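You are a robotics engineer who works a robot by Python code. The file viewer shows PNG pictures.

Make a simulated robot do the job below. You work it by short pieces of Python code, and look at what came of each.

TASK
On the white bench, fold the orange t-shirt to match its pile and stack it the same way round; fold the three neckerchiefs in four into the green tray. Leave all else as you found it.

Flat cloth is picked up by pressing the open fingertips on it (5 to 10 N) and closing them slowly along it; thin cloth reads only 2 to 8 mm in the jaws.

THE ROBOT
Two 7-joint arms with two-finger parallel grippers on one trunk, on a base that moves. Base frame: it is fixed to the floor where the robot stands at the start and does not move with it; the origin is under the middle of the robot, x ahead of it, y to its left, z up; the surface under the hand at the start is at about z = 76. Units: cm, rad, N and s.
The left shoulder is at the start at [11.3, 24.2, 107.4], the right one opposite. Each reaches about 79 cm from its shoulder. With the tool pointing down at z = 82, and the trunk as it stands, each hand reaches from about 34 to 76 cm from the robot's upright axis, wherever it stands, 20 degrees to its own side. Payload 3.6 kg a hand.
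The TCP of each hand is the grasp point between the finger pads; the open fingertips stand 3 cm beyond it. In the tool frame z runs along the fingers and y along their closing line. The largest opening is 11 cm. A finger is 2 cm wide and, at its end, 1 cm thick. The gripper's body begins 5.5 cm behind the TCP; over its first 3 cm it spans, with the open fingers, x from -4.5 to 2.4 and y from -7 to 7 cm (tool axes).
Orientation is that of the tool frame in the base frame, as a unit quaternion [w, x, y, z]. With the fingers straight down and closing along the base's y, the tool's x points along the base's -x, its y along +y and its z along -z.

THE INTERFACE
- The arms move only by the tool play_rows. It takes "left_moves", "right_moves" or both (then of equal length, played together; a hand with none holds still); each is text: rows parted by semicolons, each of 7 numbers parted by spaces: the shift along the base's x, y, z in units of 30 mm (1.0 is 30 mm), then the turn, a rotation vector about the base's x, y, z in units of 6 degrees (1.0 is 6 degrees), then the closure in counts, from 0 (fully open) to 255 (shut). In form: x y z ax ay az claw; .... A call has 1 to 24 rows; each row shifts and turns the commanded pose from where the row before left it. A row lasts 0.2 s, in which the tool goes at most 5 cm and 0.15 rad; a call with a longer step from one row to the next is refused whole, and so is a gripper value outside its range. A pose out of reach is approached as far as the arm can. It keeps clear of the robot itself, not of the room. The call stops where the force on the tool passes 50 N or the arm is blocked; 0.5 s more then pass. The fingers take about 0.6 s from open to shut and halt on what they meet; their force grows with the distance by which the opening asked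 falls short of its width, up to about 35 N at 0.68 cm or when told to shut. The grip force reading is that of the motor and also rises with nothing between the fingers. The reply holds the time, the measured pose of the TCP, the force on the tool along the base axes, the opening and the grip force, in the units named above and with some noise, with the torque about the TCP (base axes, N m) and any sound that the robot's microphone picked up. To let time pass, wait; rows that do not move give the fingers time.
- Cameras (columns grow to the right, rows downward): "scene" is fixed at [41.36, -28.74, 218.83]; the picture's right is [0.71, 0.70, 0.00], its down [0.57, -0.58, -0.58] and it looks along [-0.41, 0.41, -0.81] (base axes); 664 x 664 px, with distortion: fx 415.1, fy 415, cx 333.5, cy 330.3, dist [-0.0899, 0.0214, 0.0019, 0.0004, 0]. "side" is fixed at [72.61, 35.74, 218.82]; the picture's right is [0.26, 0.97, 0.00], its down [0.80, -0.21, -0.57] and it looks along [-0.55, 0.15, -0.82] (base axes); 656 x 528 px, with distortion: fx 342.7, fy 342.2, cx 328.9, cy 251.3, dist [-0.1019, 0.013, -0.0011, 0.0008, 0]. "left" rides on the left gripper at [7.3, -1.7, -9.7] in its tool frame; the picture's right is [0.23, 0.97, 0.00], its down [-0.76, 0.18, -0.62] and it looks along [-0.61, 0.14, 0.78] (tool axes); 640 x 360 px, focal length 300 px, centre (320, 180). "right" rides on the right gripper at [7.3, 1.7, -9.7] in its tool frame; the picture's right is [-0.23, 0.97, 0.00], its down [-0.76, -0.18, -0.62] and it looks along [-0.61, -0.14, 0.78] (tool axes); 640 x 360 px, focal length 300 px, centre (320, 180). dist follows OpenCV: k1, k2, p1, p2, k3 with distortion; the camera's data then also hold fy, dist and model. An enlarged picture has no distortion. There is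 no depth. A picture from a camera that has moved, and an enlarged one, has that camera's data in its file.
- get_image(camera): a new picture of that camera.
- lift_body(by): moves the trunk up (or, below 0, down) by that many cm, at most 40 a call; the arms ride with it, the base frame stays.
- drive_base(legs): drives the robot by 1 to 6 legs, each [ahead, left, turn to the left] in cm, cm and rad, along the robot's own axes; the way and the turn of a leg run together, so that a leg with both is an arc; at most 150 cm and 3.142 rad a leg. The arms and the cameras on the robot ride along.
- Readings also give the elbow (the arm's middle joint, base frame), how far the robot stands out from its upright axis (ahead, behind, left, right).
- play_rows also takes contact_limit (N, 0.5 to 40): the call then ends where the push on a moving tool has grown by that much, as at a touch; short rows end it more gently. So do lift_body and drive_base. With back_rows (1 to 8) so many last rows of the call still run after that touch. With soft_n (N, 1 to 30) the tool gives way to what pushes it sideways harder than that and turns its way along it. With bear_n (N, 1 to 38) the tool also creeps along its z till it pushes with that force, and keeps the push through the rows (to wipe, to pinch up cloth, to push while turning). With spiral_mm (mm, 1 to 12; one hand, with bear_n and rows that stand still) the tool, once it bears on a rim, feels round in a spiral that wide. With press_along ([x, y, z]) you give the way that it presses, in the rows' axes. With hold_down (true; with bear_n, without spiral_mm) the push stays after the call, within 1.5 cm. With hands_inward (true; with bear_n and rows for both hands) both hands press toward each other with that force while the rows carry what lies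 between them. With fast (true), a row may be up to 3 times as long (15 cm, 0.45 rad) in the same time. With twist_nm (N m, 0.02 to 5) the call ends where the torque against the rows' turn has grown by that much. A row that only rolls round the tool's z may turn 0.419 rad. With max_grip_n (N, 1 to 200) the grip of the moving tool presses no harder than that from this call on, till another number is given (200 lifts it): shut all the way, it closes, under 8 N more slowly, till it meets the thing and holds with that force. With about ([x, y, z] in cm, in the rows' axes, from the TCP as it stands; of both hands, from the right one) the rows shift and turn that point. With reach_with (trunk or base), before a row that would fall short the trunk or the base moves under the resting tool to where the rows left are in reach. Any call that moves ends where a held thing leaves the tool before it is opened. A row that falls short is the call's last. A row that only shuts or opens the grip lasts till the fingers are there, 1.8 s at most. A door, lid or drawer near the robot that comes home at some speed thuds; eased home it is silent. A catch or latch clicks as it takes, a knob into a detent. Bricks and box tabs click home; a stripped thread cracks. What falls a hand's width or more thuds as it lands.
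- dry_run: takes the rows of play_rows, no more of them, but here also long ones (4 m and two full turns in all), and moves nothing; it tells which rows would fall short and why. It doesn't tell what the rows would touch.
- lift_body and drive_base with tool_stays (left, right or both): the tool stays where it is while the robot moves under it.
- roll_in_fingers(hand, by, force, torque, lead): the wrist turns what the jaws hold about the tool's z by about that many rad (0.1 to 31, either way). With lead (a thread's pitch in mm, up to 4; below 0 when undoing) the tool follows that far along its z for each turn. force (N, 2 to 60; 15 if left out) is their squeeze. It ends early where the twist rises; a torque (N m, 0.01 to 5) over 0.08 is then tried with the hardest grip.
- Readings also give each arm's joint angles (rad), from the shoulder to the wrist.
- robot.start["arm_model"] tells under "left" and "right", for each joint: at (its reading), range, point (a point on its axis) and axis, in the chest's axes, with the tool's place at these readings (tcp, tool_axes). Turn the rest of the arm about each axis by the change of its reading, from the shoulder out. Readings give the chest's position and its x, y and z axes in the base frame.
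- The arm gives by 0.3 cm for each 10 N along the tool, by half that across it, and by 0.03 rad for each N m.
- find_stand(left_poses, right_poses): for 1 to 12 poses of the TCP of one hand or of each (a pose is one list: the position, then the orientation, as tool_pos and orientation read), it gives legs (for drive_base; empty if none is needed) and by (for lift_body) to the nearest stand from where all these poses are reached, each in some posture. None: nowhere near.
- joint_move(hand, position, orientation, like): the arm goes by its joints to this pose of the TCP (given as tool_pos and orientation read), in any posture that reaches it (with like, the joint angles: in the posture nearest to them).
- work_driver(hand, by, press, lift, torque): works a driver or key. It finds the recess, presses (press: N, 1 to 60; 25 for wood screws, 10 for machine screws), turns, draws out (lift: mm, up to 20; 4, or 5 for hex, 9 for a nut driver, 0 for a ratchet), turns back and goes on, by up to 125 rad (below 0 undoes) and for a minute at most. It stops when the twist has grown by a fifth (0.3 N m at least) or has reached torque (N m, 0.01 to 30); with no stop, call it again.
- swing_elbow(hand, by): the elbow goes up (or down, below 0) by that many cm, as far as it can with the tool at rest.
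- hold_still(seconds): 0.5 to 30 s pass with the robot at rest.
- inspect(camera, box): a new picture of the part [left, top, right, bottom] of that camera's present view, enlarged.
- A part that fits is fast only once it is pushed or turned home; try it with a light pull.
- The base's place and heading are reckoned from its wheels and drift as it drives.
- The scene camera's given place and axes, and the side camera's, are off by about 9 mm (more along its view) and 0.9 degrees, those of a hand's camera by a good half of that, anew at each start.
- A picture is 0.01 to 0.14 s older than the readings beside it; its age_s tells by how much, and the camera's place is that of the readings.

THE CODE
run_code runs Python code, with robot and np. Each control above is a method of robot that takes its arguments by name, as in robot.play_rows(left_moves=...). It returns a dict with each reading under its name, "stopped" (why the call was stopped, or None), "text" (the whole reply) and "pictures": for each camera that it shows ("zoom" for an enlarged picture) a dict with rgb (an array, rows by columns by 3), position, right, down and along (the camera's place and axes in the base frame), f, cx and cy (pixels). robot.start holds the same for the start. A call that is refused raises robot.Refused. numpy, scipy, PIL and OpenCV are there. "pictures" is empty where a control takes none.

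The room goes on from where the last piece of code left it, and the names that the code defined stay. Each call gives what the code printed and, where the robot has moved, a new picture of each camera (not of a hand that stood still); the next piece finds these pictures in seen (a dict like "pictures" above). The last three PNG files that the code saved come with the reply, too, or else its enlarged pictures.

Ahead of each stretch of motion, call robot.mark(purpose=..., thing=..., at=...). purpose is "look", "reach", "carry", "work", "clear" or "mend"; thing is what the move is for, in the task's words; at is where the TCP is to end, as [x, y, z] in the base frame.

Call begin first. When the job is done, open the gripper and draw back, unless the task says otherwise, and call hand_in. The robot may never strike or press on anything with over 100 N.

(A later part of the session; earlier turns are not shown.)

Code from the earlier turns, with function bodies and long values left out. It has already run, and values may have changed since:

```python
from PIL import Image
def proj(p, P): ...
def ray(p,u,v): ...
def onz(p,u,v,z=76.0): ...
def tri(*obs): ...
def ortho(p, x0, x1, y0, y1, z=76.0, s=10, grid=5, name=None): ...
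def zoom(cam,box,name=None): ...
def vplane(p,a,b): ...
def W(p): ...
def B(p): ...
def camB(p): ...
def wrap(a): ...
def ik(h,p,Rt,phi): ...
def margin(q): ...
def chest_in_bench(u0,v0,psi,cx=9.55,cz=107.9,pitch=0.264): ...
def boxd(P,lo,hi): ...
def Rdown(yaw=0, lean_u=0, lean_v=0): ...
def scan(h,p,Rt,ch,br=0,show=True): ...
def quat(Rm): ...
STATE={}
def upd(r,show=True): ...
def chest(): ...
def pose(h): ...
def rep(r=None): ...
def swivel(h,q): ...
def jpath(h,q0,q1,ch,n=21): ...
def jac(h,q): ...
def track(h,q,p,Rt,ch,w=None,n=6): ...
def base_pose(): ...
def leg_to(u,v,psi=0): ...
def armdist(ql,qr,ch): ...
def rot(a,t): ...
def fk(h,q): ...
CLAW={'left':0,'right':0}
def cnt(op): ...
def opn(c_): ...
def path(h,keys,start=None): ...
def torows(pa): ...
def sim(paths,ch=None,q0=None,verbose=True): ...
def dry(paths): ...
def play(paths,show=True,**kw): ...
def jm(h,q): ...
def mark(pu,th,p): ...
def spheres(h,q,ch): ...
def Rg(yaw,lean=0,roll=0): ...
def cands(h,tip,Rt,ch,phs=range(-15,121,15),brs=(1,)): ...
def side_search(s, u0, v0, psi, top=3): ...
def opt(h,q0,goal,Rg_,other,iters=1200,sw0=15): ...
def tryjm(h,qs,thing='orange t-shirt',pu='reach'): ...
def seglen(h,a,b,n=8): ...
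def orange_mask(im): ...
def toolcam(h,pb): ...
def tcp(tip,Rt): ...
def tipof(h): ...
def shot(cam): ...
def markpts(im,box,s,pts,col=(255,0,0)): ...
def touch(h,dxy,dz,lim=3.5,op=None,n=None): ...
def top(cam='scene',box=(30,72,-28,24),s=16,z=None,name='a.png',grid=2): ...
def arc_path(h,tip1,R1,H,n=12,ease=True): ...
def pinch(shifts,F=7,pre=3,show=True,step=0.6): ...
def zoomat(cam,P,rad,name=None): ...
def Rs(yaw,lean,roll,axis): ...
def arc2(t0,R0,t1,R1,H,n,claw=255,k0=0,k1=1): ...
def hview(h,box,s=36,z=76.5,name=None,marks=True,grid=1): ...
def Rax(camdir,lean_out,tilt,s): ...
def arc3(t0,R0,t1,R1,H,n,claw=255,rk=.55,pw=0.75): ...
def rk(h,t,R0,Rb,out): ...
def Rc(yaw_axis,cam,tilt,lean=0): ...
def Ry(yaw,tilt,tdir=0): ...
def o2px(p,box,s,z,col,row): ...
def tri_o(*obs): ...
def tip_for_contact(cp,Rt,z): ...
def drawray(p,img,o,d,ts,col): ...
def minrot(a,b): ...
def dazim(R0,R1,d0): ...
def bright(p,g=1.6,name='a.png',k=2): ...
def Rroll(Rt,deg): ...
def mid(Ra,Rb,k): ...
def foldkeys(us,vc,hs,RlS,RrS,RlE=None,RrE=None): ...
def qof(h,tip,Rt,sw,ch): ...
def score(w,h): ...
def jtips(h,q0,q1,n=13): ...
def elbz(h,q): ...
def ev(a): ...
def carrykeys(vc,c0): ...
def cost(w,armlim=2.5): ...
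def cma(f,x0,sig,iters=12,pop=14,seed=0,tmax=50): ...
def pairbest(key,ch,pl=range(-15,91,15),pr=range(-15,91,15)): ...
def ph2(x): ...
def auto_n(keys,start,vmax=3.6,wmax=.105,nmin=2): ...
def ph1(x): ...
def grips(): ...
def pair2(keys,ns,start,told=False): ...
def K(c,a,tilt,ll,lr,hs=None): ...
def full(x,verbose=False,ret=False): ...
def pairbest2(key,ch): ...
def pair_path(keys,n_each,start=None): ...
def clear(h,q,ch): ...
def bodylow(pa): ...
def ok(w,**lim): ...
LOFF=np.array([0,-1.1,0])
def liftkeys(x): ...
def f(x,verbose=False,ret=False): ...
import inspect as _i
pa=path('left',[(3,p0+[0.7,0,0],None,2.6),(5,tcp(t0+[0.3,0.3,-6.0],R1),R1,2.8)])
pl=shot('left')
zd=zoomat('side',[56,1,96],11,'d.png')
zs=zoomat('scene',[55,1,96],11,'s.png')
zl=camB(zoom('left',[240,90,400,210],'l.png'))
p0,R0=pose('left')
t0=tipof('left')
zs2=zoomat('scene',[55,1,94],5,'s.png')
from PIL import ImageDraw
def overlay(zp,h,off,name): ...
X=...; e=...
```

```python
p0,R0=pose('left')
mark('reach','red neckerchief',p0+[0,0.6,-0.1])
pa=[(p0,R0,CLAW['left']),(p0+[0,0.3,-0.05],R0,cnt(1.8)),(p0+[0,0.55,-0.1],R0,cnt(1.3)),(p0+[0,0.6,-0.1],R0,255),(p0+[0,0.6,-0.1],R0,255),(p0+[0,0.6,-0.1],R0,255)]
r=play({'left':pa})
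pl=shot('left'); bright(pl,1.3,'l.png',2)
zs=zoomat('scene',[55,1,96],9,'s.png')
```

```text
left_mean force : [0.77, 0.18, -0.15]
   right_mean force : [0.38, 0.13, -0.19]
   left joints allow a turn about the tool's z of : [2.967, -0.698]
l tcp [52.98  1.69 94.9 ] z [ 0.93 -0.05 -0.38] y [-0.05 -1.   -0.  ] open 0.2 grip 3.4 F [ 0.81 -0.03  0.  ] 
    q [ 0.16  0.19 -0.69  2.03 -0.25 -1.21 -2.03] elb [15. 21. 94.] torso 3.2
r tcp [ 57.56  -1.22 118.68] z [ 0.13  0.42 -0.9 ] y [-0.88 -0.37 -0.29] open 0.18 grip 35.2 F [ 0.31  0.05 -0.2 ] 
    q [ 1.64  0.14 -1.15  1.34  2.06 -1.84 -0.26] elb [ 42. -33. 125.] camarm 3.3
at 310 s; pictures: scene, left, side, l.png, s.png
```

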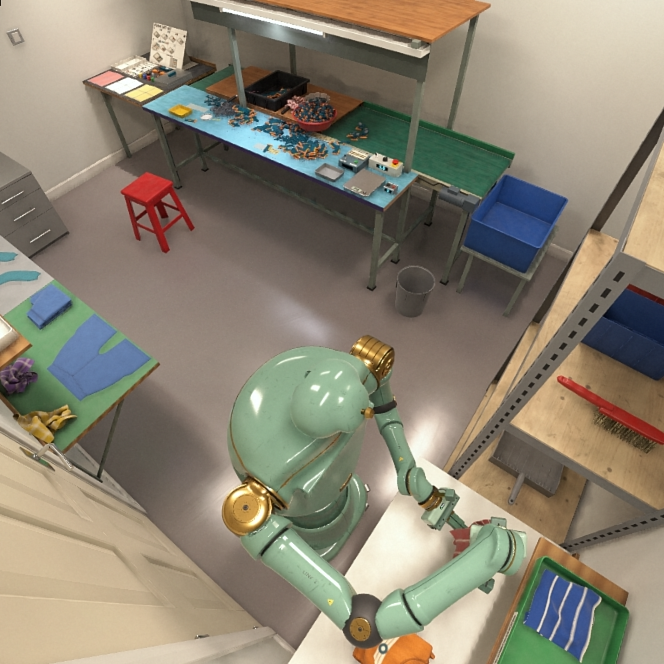

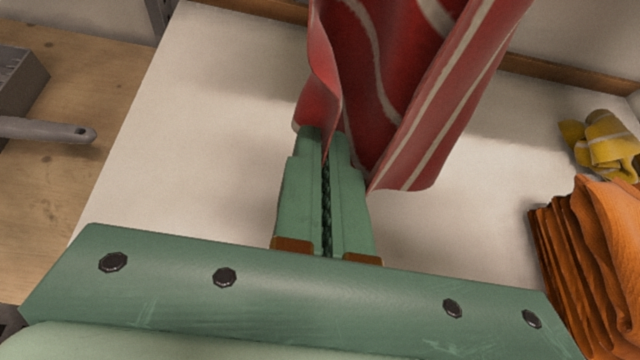

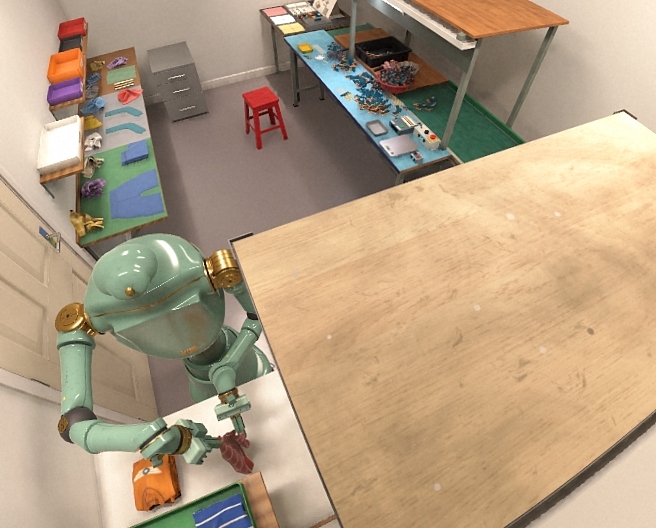

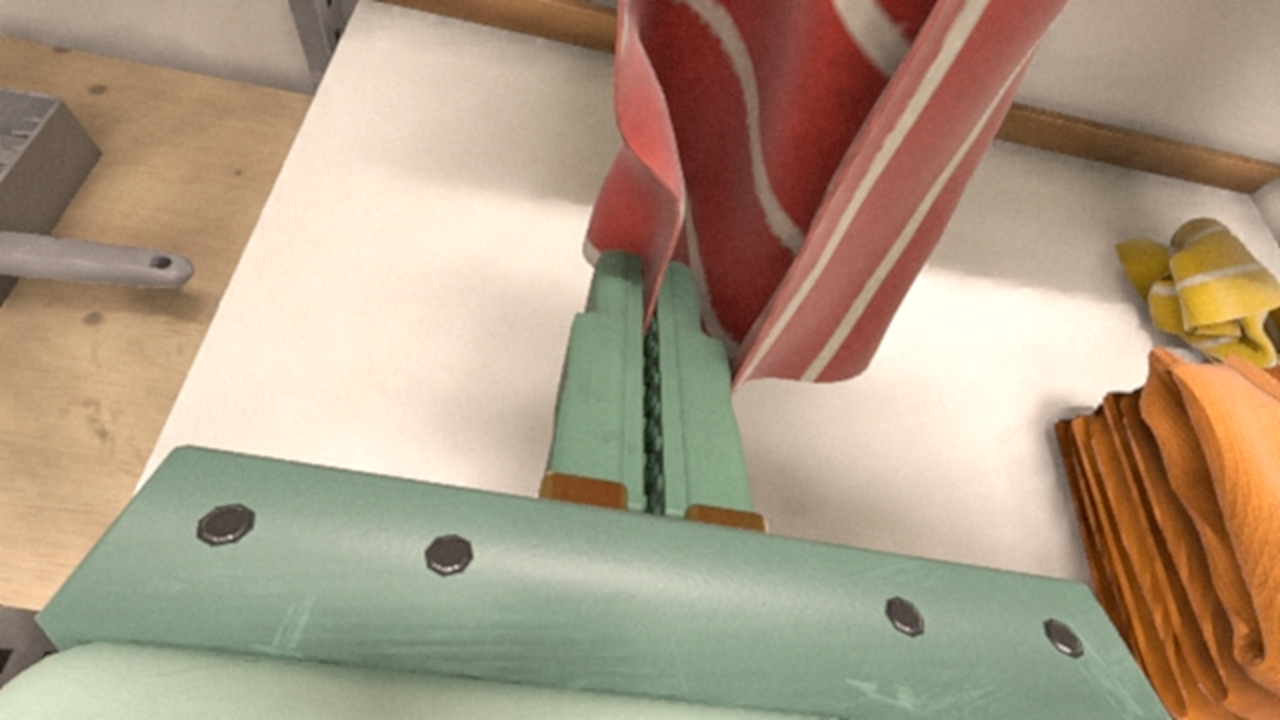

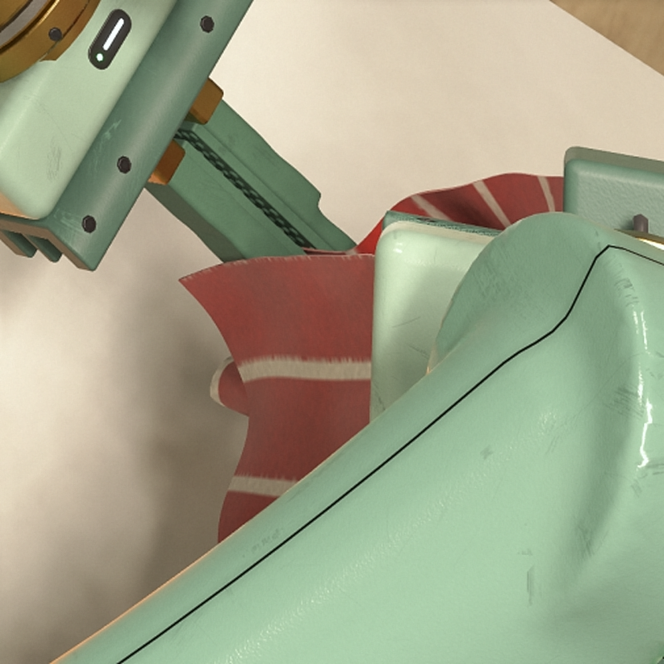

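```python
r=robot.get_image(camera='left'); print({k:v for k,v in r.items() if k not in('pictures',)})
```

```text
{'stopped': None, 'text': 'taken', 'taken': ''}
at 310 s; pictures: none, as the robot has not moved
```

```python
tl,tr=tipof('left'),tipof('right'); print(tl,tr,np.linalg.norm(tl-tr))
RL=Rroll(Rg(178,42),17); RR_=Rg(197,36)
TL=np.array([53.5,9,105.5]); TR=np.array([53.5,-12.5,105.5])
keys=[((TL+TR)/2,[0,1,0],10.4,RL,RR_)]
pp=pair_path(keys,[18])
Q,w=sim(pp); print(ok(w))
ch=chest()
for h,T,Rt in(('left',TL,RL),('right',TR,RR_)):
    for c_ in cands(h,T,Rt,ch,phs=range(10,81,10)): print(h,c_[0],c_[1],round(c_[2],1),c_[3])
```

```text
[55.76  1.55 93.77] [ 57.94   0.03 115.98] 22.36288569542892
sim 18 rows {'l.torso': (0.02, 18), 'r.camarm': (3.41, 1)}
    left [ 0.46 -0.14 -0.25  2.31  0.85 -2.59 -2.31] sw -5
    right [ 1.29  0.5  -1.23  2.14  1.44 -2.01 -1.33] sw 65
True
left 10 [ 0.52  0.09 -0.36  2.33  1.11 -2.66 -1.99] 4.5 torso
left 20 [ 0.58  0.23 -0.45  2.33  1.22 -2.64 -1.83] 6.1 post
left 30 [ 0.66  0.36 -0.55  2.33  1.29 -2.56 -1.71] 5.8 post
left 40 [ 0.76  0.49 -0.67  2.33  1.32 -2.46 -1.63] 4.8 post
left 50 [ 0.88  0.6  -0.82  2.33  1.34 -2.33 -1.56] 4.0 post
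left 60 [ 1.03  0.7  -0.99  2.33  1.34 -2.19 -1.5 ] 3.4 post
left 70 [ 1.22  0.77 -1.2   2.33  1.33 -2.05 -1.45] 2.8 post
left 80 [ 1.43  0.81 -1.43  2.33  1.31 -1.9  -1.4 ] 2.4 post
right 20 [ 0.74  0.1  -0.61  2.15  1.4  -2.68 -1.5 ] 5.9 torso
right 30 [ 0.83  0.22 -0.72  2.15  1.43 -2.55 -1.45] 8.3 torso
right 40 [ 0.94  0.32 -0.84  2.15  1.44 -2.41 -1.41] 8.7 camarm
right 50 [ 1.06  0.41 -0.98  2.15  1.45 -2.25 -1.38] 8.6 camarm
right 60 [ 1.21  0.49 -1.13  2.15  1.45 -2.09 -1.35] 6.9 wall
right 70 [ 1.37  0.54 -1.3   2.15  1.44 -1.93 -1.32] 5.6 wall
right 80 [ 1.54  0.56 -1.49  2.15  1.43 -1.77 -1.3 ] 5.0 wall
at 310 s; pictures: none, as the robot has not moved
```

```python
TL=np.array([53.5,9,105.5]); TR=np.array([53.5,-12.0,105.5])
ql0=np.array(STATE['left_joint angles']); qr0=np.array(STATE['right_joint angles'])
ql=qof('left',TL,RL,38,ch); qr=qof('right',TR,RR_,58,ch)
print(ql,qr)
print(jpath('left',ql0,ql,ch)); print(jpath('right',qr0,qr,ch))
a=jtips('left',ql0,ql); b=jtips('right',qr0,qr)
print(np.linalg.norm(a-LOFF-tr,axis=1).round(1)); print(np.linalg.norm(b-(TL-LOFF),axis=1).round(1))
print(a.round(1)); print(b.round(1))
print(min(armdist(ql0+(ql-ql0)*s,qr0,ch) for s in np.linspace(0,1,15)),min(armdist(ql,qr0+(qr-qr0)*s,ch) for s in np.linspace(0,1,15)))
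```

```text
[ 0.74  0.47 -0.65  2.33  1.32 -2.48 -1.64] [ 1.18  0.46 -1.11  2.14  1.45 -2.13 -1.34]
(np.float64(1.6), np.float64(95.0), {'post': 5.0, 'rackshelf': 7.8, 'wall': 50.6, 'shelf': 16.1, 'table': 16.6, 'torso': 3.2, 'camarm': 7.2, 'pile': 23.6, 'back': 37.4})
(np.float64(1.9), np.float64(108.0), {'post': 23.2, 'rackshelf': 22.3, 'wall': 7.7, 'shelf': 10.2, 'table': 30.7, 'torso': 9.6, 'camarm': 3.3, 'pile': 22.3, 'back': 27.1})
[22.4 22.  21.5 21.  20.4 19.7 19.  18.3 17.6 16.9 16.2 15.7 15.2]
[15.1 14.9 15.  15.3 15.7 16.4 17.1 17.9 18.7 19.5 20.4 21.3 22.2]
[[ 55.7   1.5  93.8]
 [ 56.1   2.3  94.3]
 [ 56.4   3.   94.9]
 [ 56.5   3.5  95.6]
 [ 56.5   4.   96.3]
 [ 56.3   4.5  97.1]
 [ 56.    5.   98.1]
 [ 55.6   5.5  99.1]
 [ 55.2   6.1 100.2]
 [ 54.7   6.8 101.4]
 [ 54.2   7.5 102.7]
 [ 53.8   8.2 104.1]
 [ 53.4   9.1 105.5]]
[[ 57.9   0.1 116. ]
 [ 57.7  -1.1 114.5]
 [ 57.6  -2.2 113.1]
 [ 57.4  -3.3 111.8]
 [ 57.1  -4.3 110.7]
 [ 56.9  -5.4 109.6]
 [ 56.5  -6.4 108.7]
 [ 56.1  -7.4 107.8]
 [ 55.7  -8.4 107.1]
 [ 55.2  -9.3 106.6]
 [ 54.7 -10.3 106.1]
 [ 54.1 -11.2 105.8]
 [ 53.4 -12.1 105.5]]
8.71695177377337 8.410348956239782
at 310 s; pictures: none, as the robot has not moved
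```

```python
r=tryjm('left',[ql],thing='red neckerchief',pu='work')
print(STATE['left_opening'],STATE['left_grip_force'])
if r is not None and not r['stopped']:
    r=tryjm('right',[qr],thing='red neckerchief',pu='work')
rep(r)
print(tipof('left'),tipof('right'),swivel('left',np.array(STATE['left_joint angles'])),swivel('right',np.array(STATE['right_joint angles'])))
zd=zoomat('side',[54,-2,95],20,'d.png'); zs=zoomat('scene',[54,-2,95],20,'s.png')
```

```text
l tcp [ 51.37   9.1  107.71] z [ 0.67 -0.02 -0.74] y [-0.25 -0.95 -0.2 ] open 0.2 grip 2.8 F [ 0.97 -0.26 -0.3 ] 
    q [ 1.1   0.73 -1.06  2.33  1.34 -2.15 -1.48] elb [ 32.  36. 113.] post 3.2
r tcp [ 57.6   -1.24 118.66] z [ 0.13  0.42 -0.9 ] y [-0.88 -0.37 -0.29] open 0.18 grip 34.7 F [ 0.1  -0.02 -0.3 ] 
    q [ 1.62  0.13 -1.13  1.34  2.06 -1.86 -0.26] elb [ 42. -32. 125.] camarm 3.2
accepted [ 0.74  0.47 -0.65  2.33  1.32 -2.48 -1.64] 312.7
0.2 2.8
l tcp [ 51.37   9.12 107.75] z [ 0.67 -0.02 -0.74] y [-0.25 -0.95 -0.2 ] open 0.2 grip 2.7 F [ 0.76 -0.32 -0.3 ] 
    q [ 1.1   0.73 -1.06  2.33  1.34 -2.15 -1.47] elb [ 32.  36. 112.] post 3.2
r tcp [ 51.73 -12.5  107.93] z [ 0.56  0.17 -0.81] y [ 0.29 -0.96  0.  ] open 0.18 grip 34.4 F [ 0.15  0.28 -0.2 ] 
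    q [ 1.22  0.47 -1.15  2.14  1.45 -2.1  -1.34] elb [ 38. -43. 113.] camarm 6.6
accepted [ 1.18  0.46 -1.11  2.14  1.45 -2.13 -1.34] 314.9
l tcp [ 51.37   9.12 107.75] z [ 0.67 -0.02 -0.74] y [-0.25 -0.95 -0.2 ] open 0.2 grip 2.7 F [ 0.76 -0.32 -0.3 ] 
    q [ 1.1   0.73 -1.06  2.33  1.34 -2.15 -1.47] elb [ 32.  36. 112.] post 3.2
r tcp [ 51.73 -12.5  107.93] z [ 0.56  0.17 -0.81] y [ 0.29 -0.96  0.  ] open 0.18 grip 34.4 F [ 0.15  0.28 -0.2 ] 
    q [ 1.22  0.47 -1.15  2.14  1.45 -2.1  -1.34] elb [ 38. -43. 113.] camarm 6.6
[ 53.38   9.06 105.53] [ 53.41 -11.99 105.49] 63.465081414491465 60.364523886178546
at 316 s; pictures: scene, right, left, side, d.png, s.png
```

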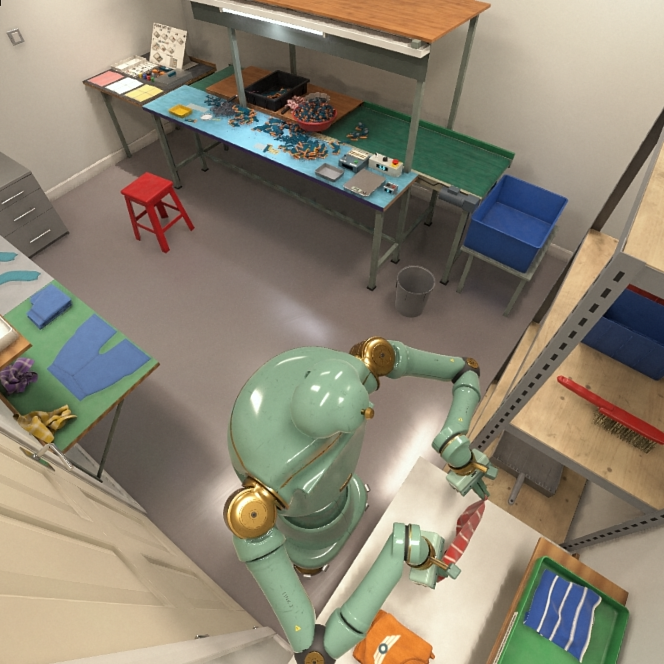

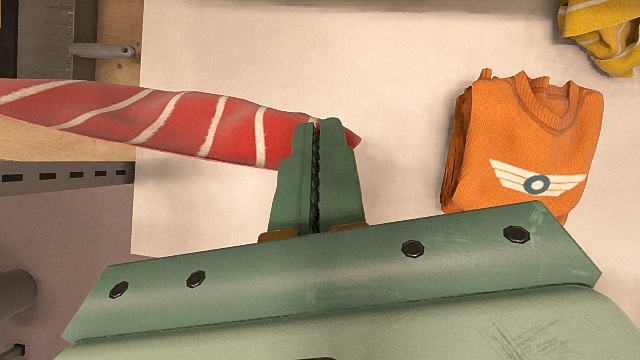

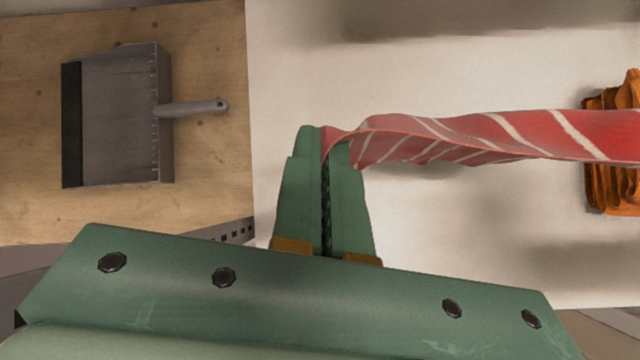

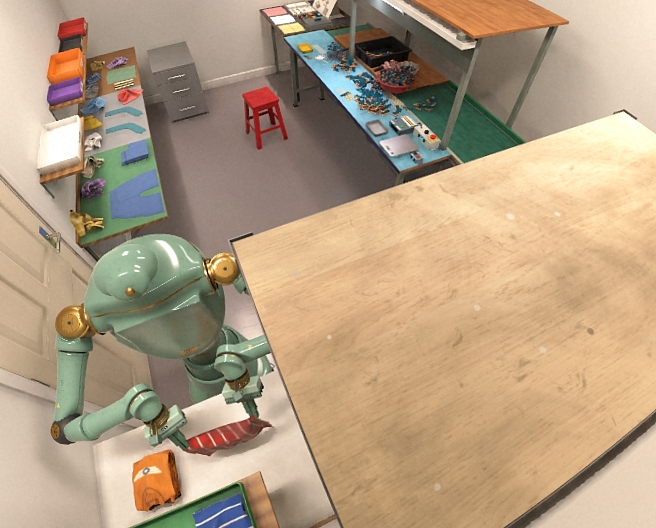

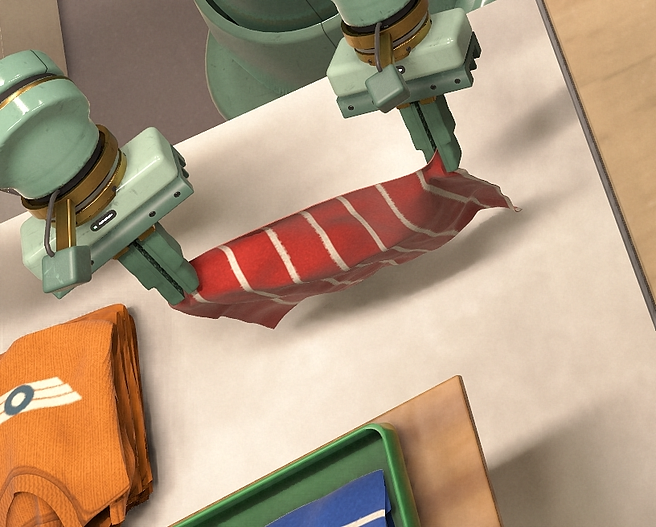

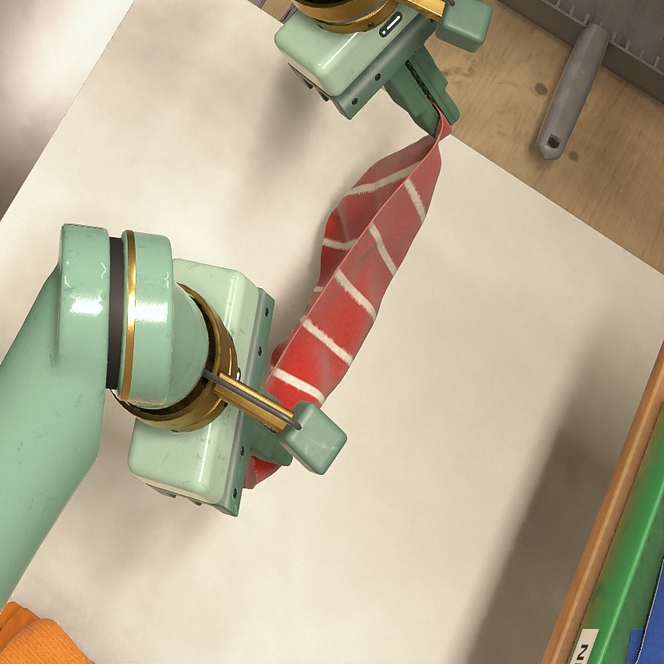

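```python
for z in (79.5,80.5,82): print(z,onz(zd,520,208,z),onz(zd,275,328,z))
ch=chest(); tl,tr=tipof('left'),tipof('right')
ql=qof('left',tl,pose('left')[1],38,ch); c,A=ch
print('elbow now',B(STATE['left_elbow']),'at38',c+A@fk('left',ql)[2][3])
vc=-1.5; hs=10.5; e=[0,1,0]
Rl1,Rr1=pose('left')[1],pose('right')[1]
RlF,RrF=Rroll(Rg(190,62),15),Rg(200,54)
keys=[([50.0,vc,102.6],e,hs,Rl1,Rr1),([53.7,vc,99.4],e,hs,mid(Rl1,RlF,.25) if False else Rroll(Rg(181,46),16.5),Rg(198,40)),([65,vc,89.3],e,hs,RlF,RrF)]
pp=pair_path(keys,[4,4,9])
Q,w=sim(pp,q0={'left':ql,'right':np.array(STATE['right_joint angles'])}); print(ok(w))
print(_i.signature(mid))
```

```text
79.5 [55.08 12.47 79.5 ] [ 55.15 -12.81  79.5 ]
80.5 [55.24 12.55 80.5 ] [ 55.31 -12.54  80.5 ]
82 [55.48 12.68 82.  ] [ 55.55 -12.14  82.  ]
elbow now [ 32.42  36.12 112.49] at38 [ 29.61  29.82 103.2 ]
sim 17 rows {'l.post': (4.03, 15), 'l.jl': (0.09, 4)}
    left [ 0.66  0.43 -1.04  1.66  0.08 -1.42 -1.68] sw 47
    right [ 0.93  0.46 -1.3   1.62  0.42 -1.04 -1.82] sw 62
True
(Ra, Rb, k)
at 316 s; pictures: none, as the robot has not moved
```

```python
mark('work','red neckerchief',pose('left')[0])
r=upd(robot.swing_elbow(hand='left',by=-10.0),False)
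print(swivel('left',np.array(STATE['left_joint angles'])),STATE['left_opening'],STATE['left_grip_force'])
pp=pair_path(keys,[4,4,9])
Q,w=sim(pp)
if ok(w):
    mark('work','red neckerchief',pp['left'][-1][0])
    r=play(pp)
    zd=zoomat('side',[58,0,80],18,'d.png'); zs=zoomat('scene',[58,0,80],18,'s.png')
```

```text
34.105432880893765 0.2 2.4
sim 17 rows {'l.post': (4.33, 15), 'l.jl': (0.09, 4)}
    left [ 0.64  0.42 -1.    1.66  0.06 -1.41 -1.71] sw 45
    right [ 0.93  0.46 -1.3   1.62  0.41 -1.03 -1.81] sw 62
   left joints allow a turn about the tool's z of : [2.443, -2.443]
   right joints allow a turn about the tool's z of : [2.793, -2.443]
l tcp [62.34  8.51 90.7 ] z [ 0.87  0.16 -0.46] y [ 0.05 -0.97 -0.23] open 0.2 grip 3.4 F [1.12 0.02 0.  ] 
    q [ 0.64  0.42 -1.02  1.66  0.05 -1.42 -1.69] elb [ 27.  28. 101.] post 4.7
r tcp [ 62.66 -12.82  91.04] z [ 0.76  0.28 -0.58] y [ 0.34 -0.94 -0.  ] open 0.18 grip 35.0 F [ 0.26  0.36 -0.1 ] 
    q [ 0.94  0.47 -1.32  1.62  0.41 -1.03 -1.79] elb [ 33. -43. 106.] shelf 7.5
at 323 s; pictures: scene, right, left, side, d.png, s.png
```

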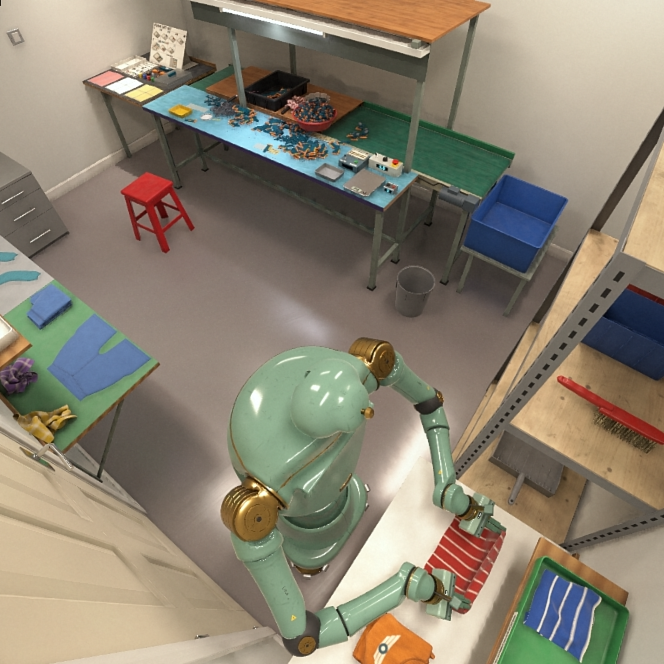

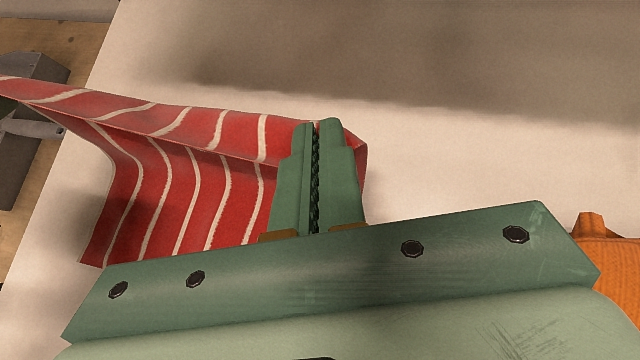

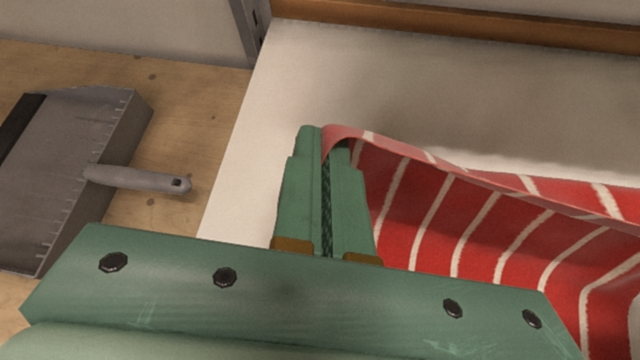

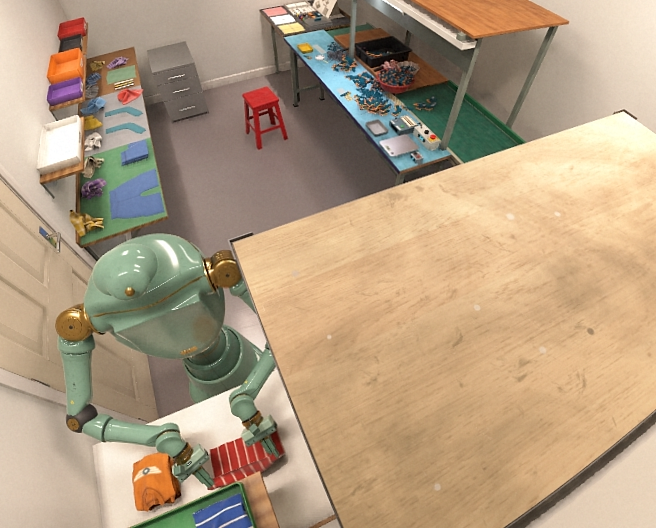

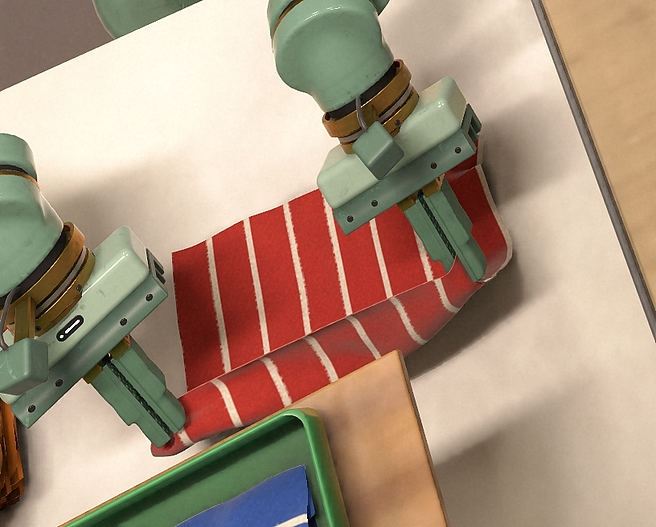

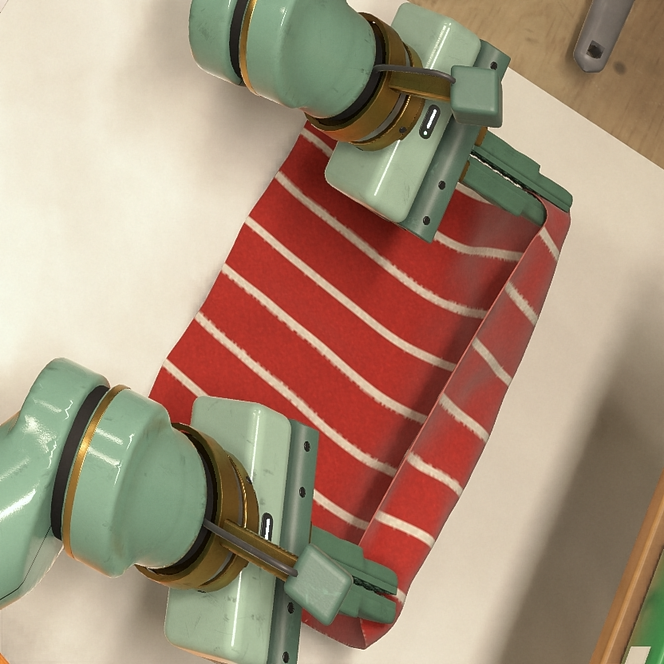

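```python
a=ortho(zd,46,72,-17,19,z=76.5,s=24,grid=2,name='d.png'); b=ortho(zs,46,72,-17,19,z=76.5,s=24,grid=2,name='s.png')
pr=shot('right'); ortho(pr,46,72,-17,19,z=76.5,s=24,grid=2,name='r.png')
print(onz(zd,172,252,76.5),onz(zd,208,238,76.5),onz(zd,285,202,76.5))
print([onz(zs,*p,76.5).round(2) for p in[(165,358),(197,313),(224,263),(247,217),(276,172),(302,129)]])
print(onz(pr,79,261,76.5))
```

```text
[ 51.82 -13.08  76.5 ] [ 52.06 -10.13  76.5 ] [52.13 -3.6  76.5 ]
[array([51.51, -6.96, 76.5 ]), array([51.96, -3.67, 76.5 ]), array([52.05, -0.24, 76.5 ]), array([52.03,  2.93, 76.5 ]), array([52.35,  6.35, 76.5 ]), array([52.58,  9.62, 76.5 ])]
[53.44 13.31 76.5 ]
at 323 s; pictures: d.png, s.png, r.png
```

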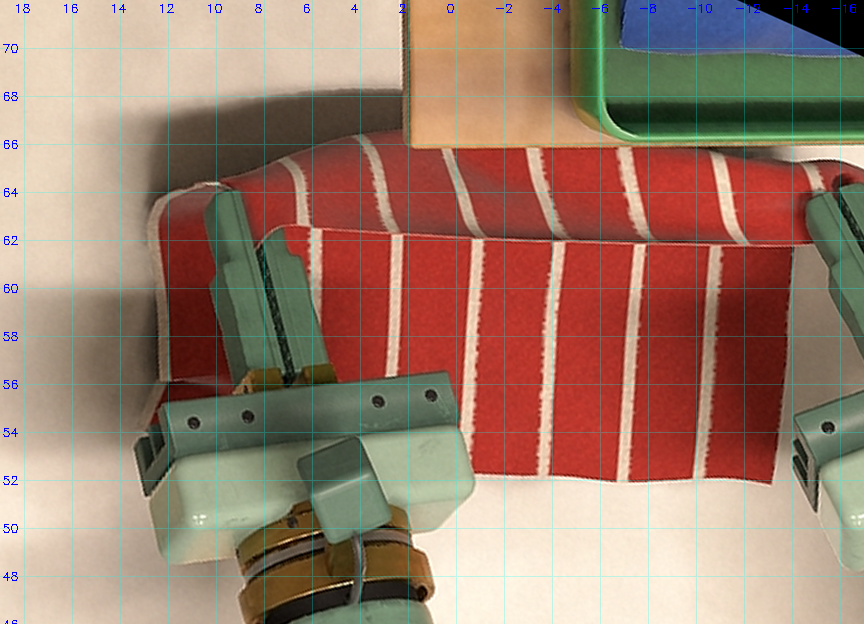

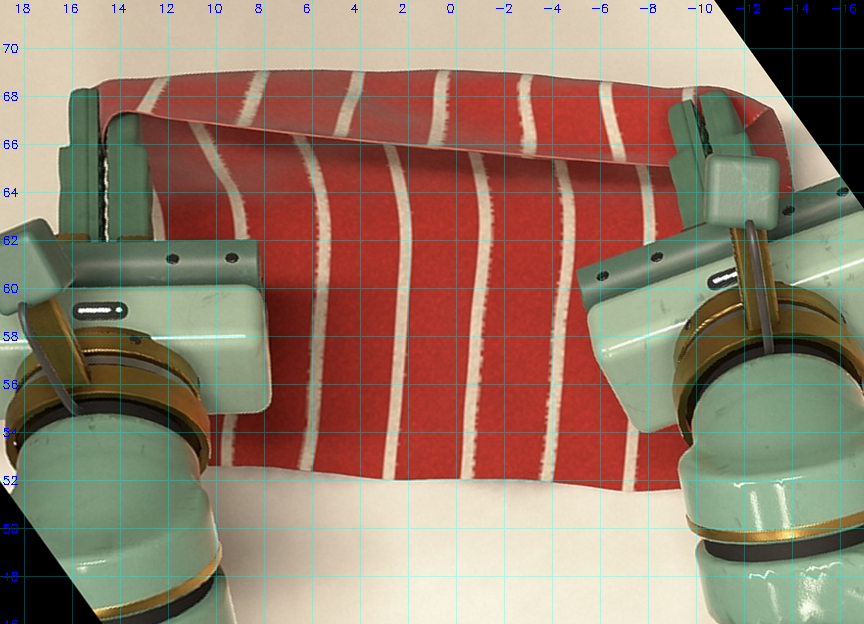

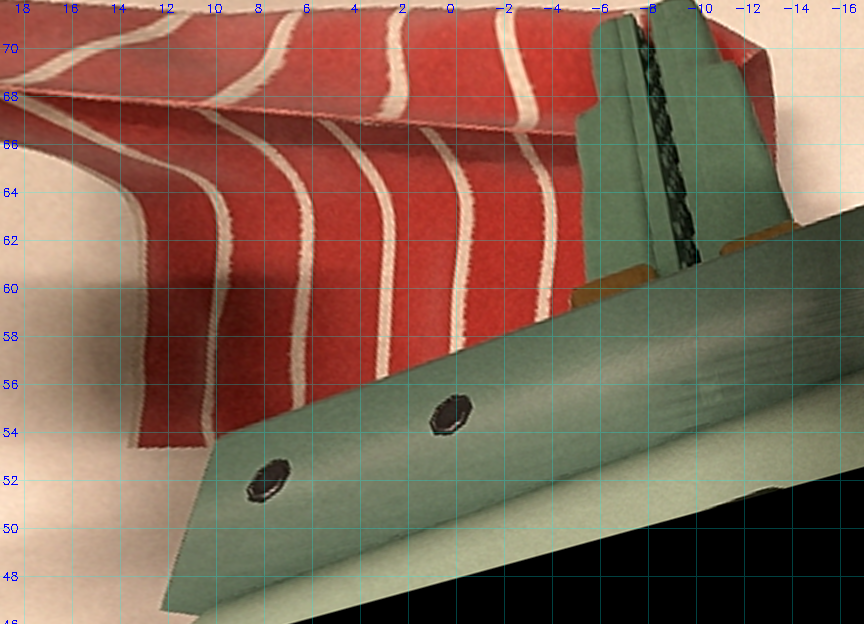

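```python
for s_,d_ in zip([(507,283),(474,339),(441,392),(410,455),(377,514)],[(392,297),(349,316),(308,336),(264,358),(215,380)]):
    print(tri((zs,*s_),(zd,*d_)))
print(tipof('left'),tipof('right'))
```

```text
(array([63.81,  4.7 , 90.27]), [0.04, 0.04])
(array([63.58,  1.31, 89.4 ]), [0.06, 0.06])
(array([63.38, -1.94, 88.46]), [0.0, 0.0])
(array([63.34, -5.47, 87.65]), [0.06, 0.06])
(array([63.1 , -9.05, 87.58]), [0.02, 0.02])
[64.96  8.98 89.31] [ 64.95 -11.98  89.29]
at 323 s; pictures: none, as the robot has not moved
```

```python
RlE,RrE=Rroll(Rg(184,52),26),Rg(208,46)
keys=[([66.2,-1.1,87.4],e,hs,RlF,RrF),([65.3,-0.7,85.7],e,hs,RlF,RrF),([60,-0.2,83.8],e,hs,mid(RlF,RlE,.5),mid(RrF,RrE,.5)),([54.0,0.2,79.4],e,hs,RlE,RrE)]
pp=pair_path(keys,[2,2,4,6])
Q,w=sim(pp)
if ok(w):
    mark('work','red neckerchief',pp['left'][-1][0])
    r=play(pp)
    zd=zoomat('side',[58,0,78],18); zs=zoomat('scene',[58,0,78],18)
    a=ortho(zd,46,72,-17,19,z=76.5,s=24,grid=2,name='d.png'); b=ortho(zs,46,72,-17,19,z=76.5,s=24,grid=2,name='s.png')
```

```text
sim 14 rows {'l.post': (3.91, 2)}
    left [ 0.48  0.62 -1.18  1.8   0.05 -1.33 -1.78] sw 53
    right [ 0.77  0.5  -1.44  1.69  0.31 -1.   -1.79] sw 60
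   left joints allow a turn about the tool's z of : [2.269, -2.967]
   right joints allow a turn about the tool's z of : [2.793, -2.443]
l tcp [51.61 10.63 81.3 ] z [ 0.78  0.05 -0.62] y [-0.21 -0.91 -0.35] open 0.16 grip 35.5 F [ 1.07 -0.27 -0.2 ] 
    q [ 0.48  0.62 -1.17  1.8   0.06 -1.33 -1.8 ] elb [ 22.  33. 100.] post 5.4
r tcp [ 52.09 -11.35  81.47] z [ 0.64  0.33 -0.7 ] y [ 0.47 -0.89  0.  ] open 0.18 grip 35.1 F [0.38 0.45 0.1 ] 
    q [ 0.76  0.5  -1.43  1.7   0.31 -1.01 -1.8 ] elb [ 29. -43. 102.] pile 5.4
at 327 s; pictures: scene, right, left, side, d.png, s.png
```

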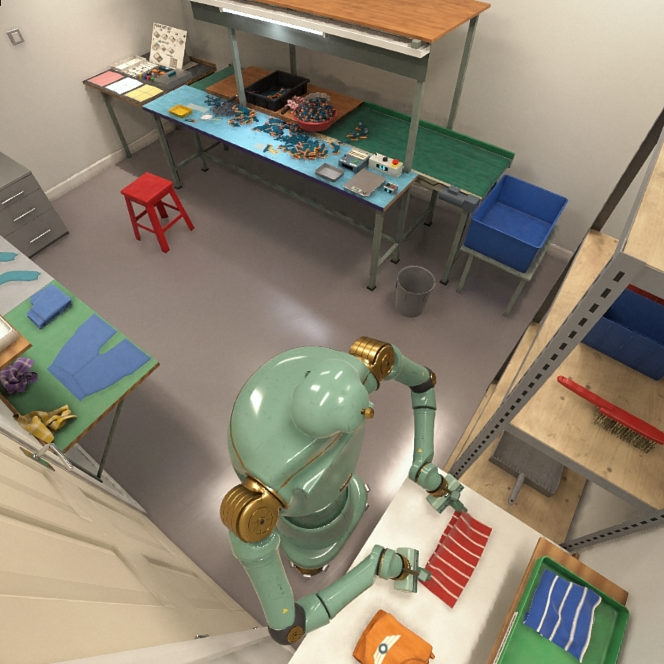

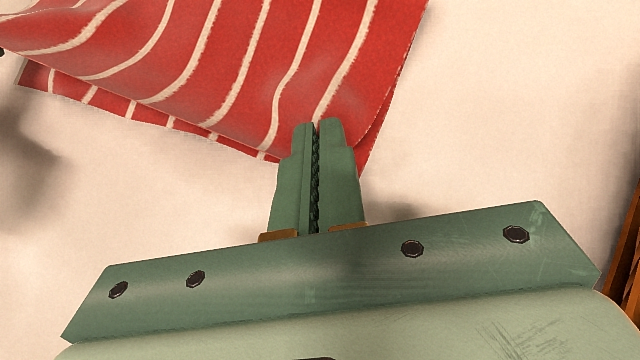

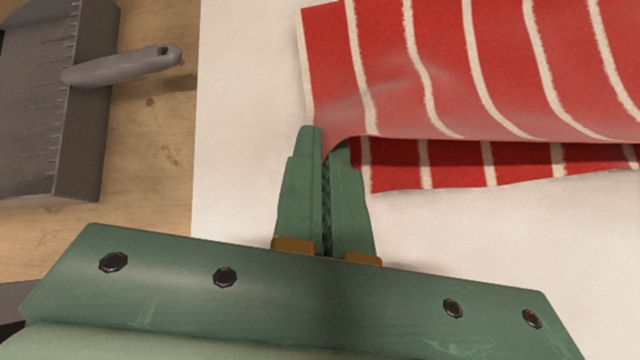

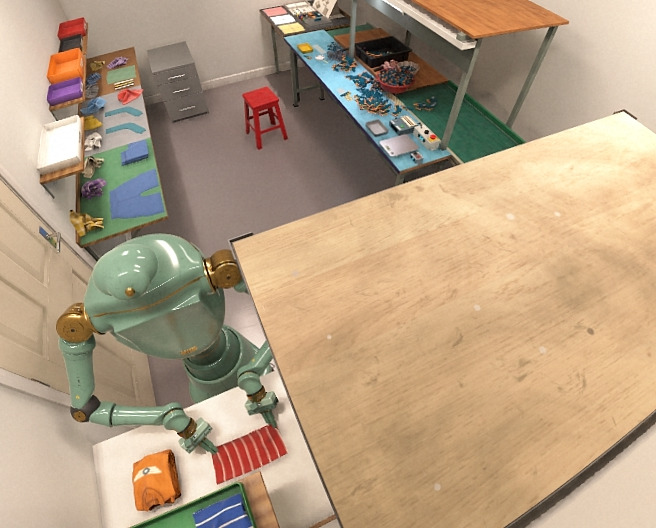

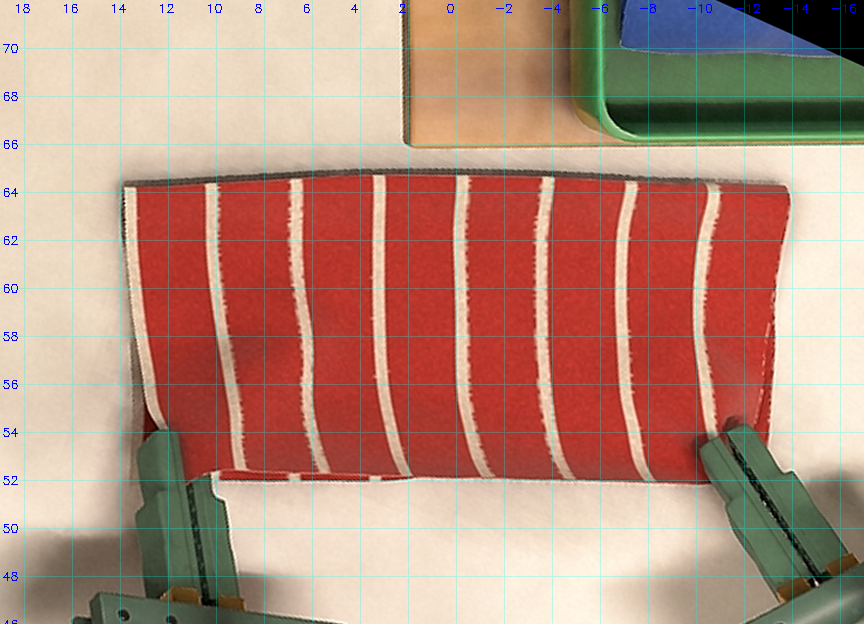

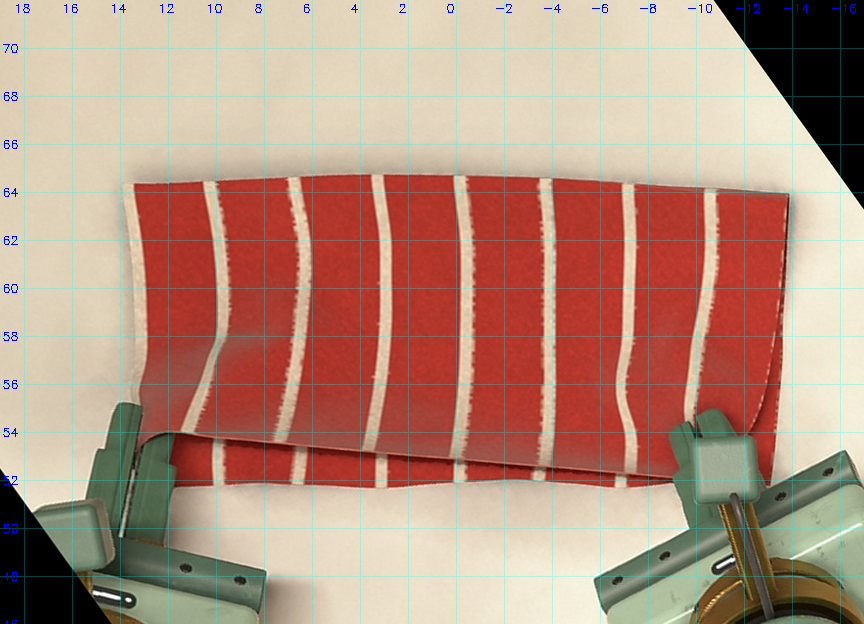

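```python
pl_,Rl_=pose('left'); pr_,Rr_=pose('right')
d0=np.array([-0.4,0,-1.0])
paL=path('left',[(2,pl_+d0+[0,0.2,0],None,None),(2,pl_+d0+[-0.1,0.3,0],None,1.9),(1,None,None,1.9),(3,pl_+d0+[-3.8,0.8,1.2],None,None)])
paR=path('right',[(2,pr_+d0*[0.6,1,1],None,None),(2,pr_+d0*[0.6,1,1]+[0,-0.1,0],None,2.3),(1,None,None,2.3),(3,pr_+d0+[-3.2,-1.0,2.4],None,None)])
Q,w=sim({'left':paL,'right':paR})
if ok(w,table=1.0):
    mark('clear','red neckerchief',paL[-1][0])
    r=play({'left':paL,'right':paR})
    zd=zoomat('side',[58,0,78],18); zs=zoomat('scene',[58,0,78],18)
    a=ortho(zd,46,72,-17,19,z=76.6,s=24,grid=2,name='d.png'); b=ortho(zs,46,72,-17,19,z=76.6,s=24,grid=2,name='s.png')
```

```text
sim 8 rows {'l.post': (4.81, 7), 'l.table': (4.48, 2), 'r.wall': (4.74, 8), 'r.pile': (4.73, 8)}
    left [ 0.39  0.69 -1.18  1.93  0.01 -1.39 -1.74] sw 52
    right [ 0.7   0.57 -1.42  1.87  0.29 -1.11 -1.75] sw 56
   left joints allow a turn about the tool's z of : [2.269, -3.142]
   right joints allow a turn about the tool's z of : [2.967, -2.443]
l tcp [47.47 11.43 81.54] z [ 0.78  0.06 -0.62] y [-0.21 -0.92 -0.34] open 1.94 grip 0.0 F [ 1.07 -0.27 -0.2 ] 
    q [ 0.39  0.69 -1.17  1.93  0.01 -1.39 -1.74] elb [ 19.  35. 100.] post 4.8
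r tcp [ 48.59 -12.37  82.95] z [ 0.63  0.33 -0.7 ] y [ 0.47 -0.89 -0.  ] open 2.29 grip 0.1 F [0.47 0.43 0.  ] 
    q [ 0.7   0.57 -1.42  1.87  0.3  -1.11 -1.75] elb [ 27. -45. 102.] wall 4.7
at 329 s; pictures: scene, right, left, side, d.png, s.png
```

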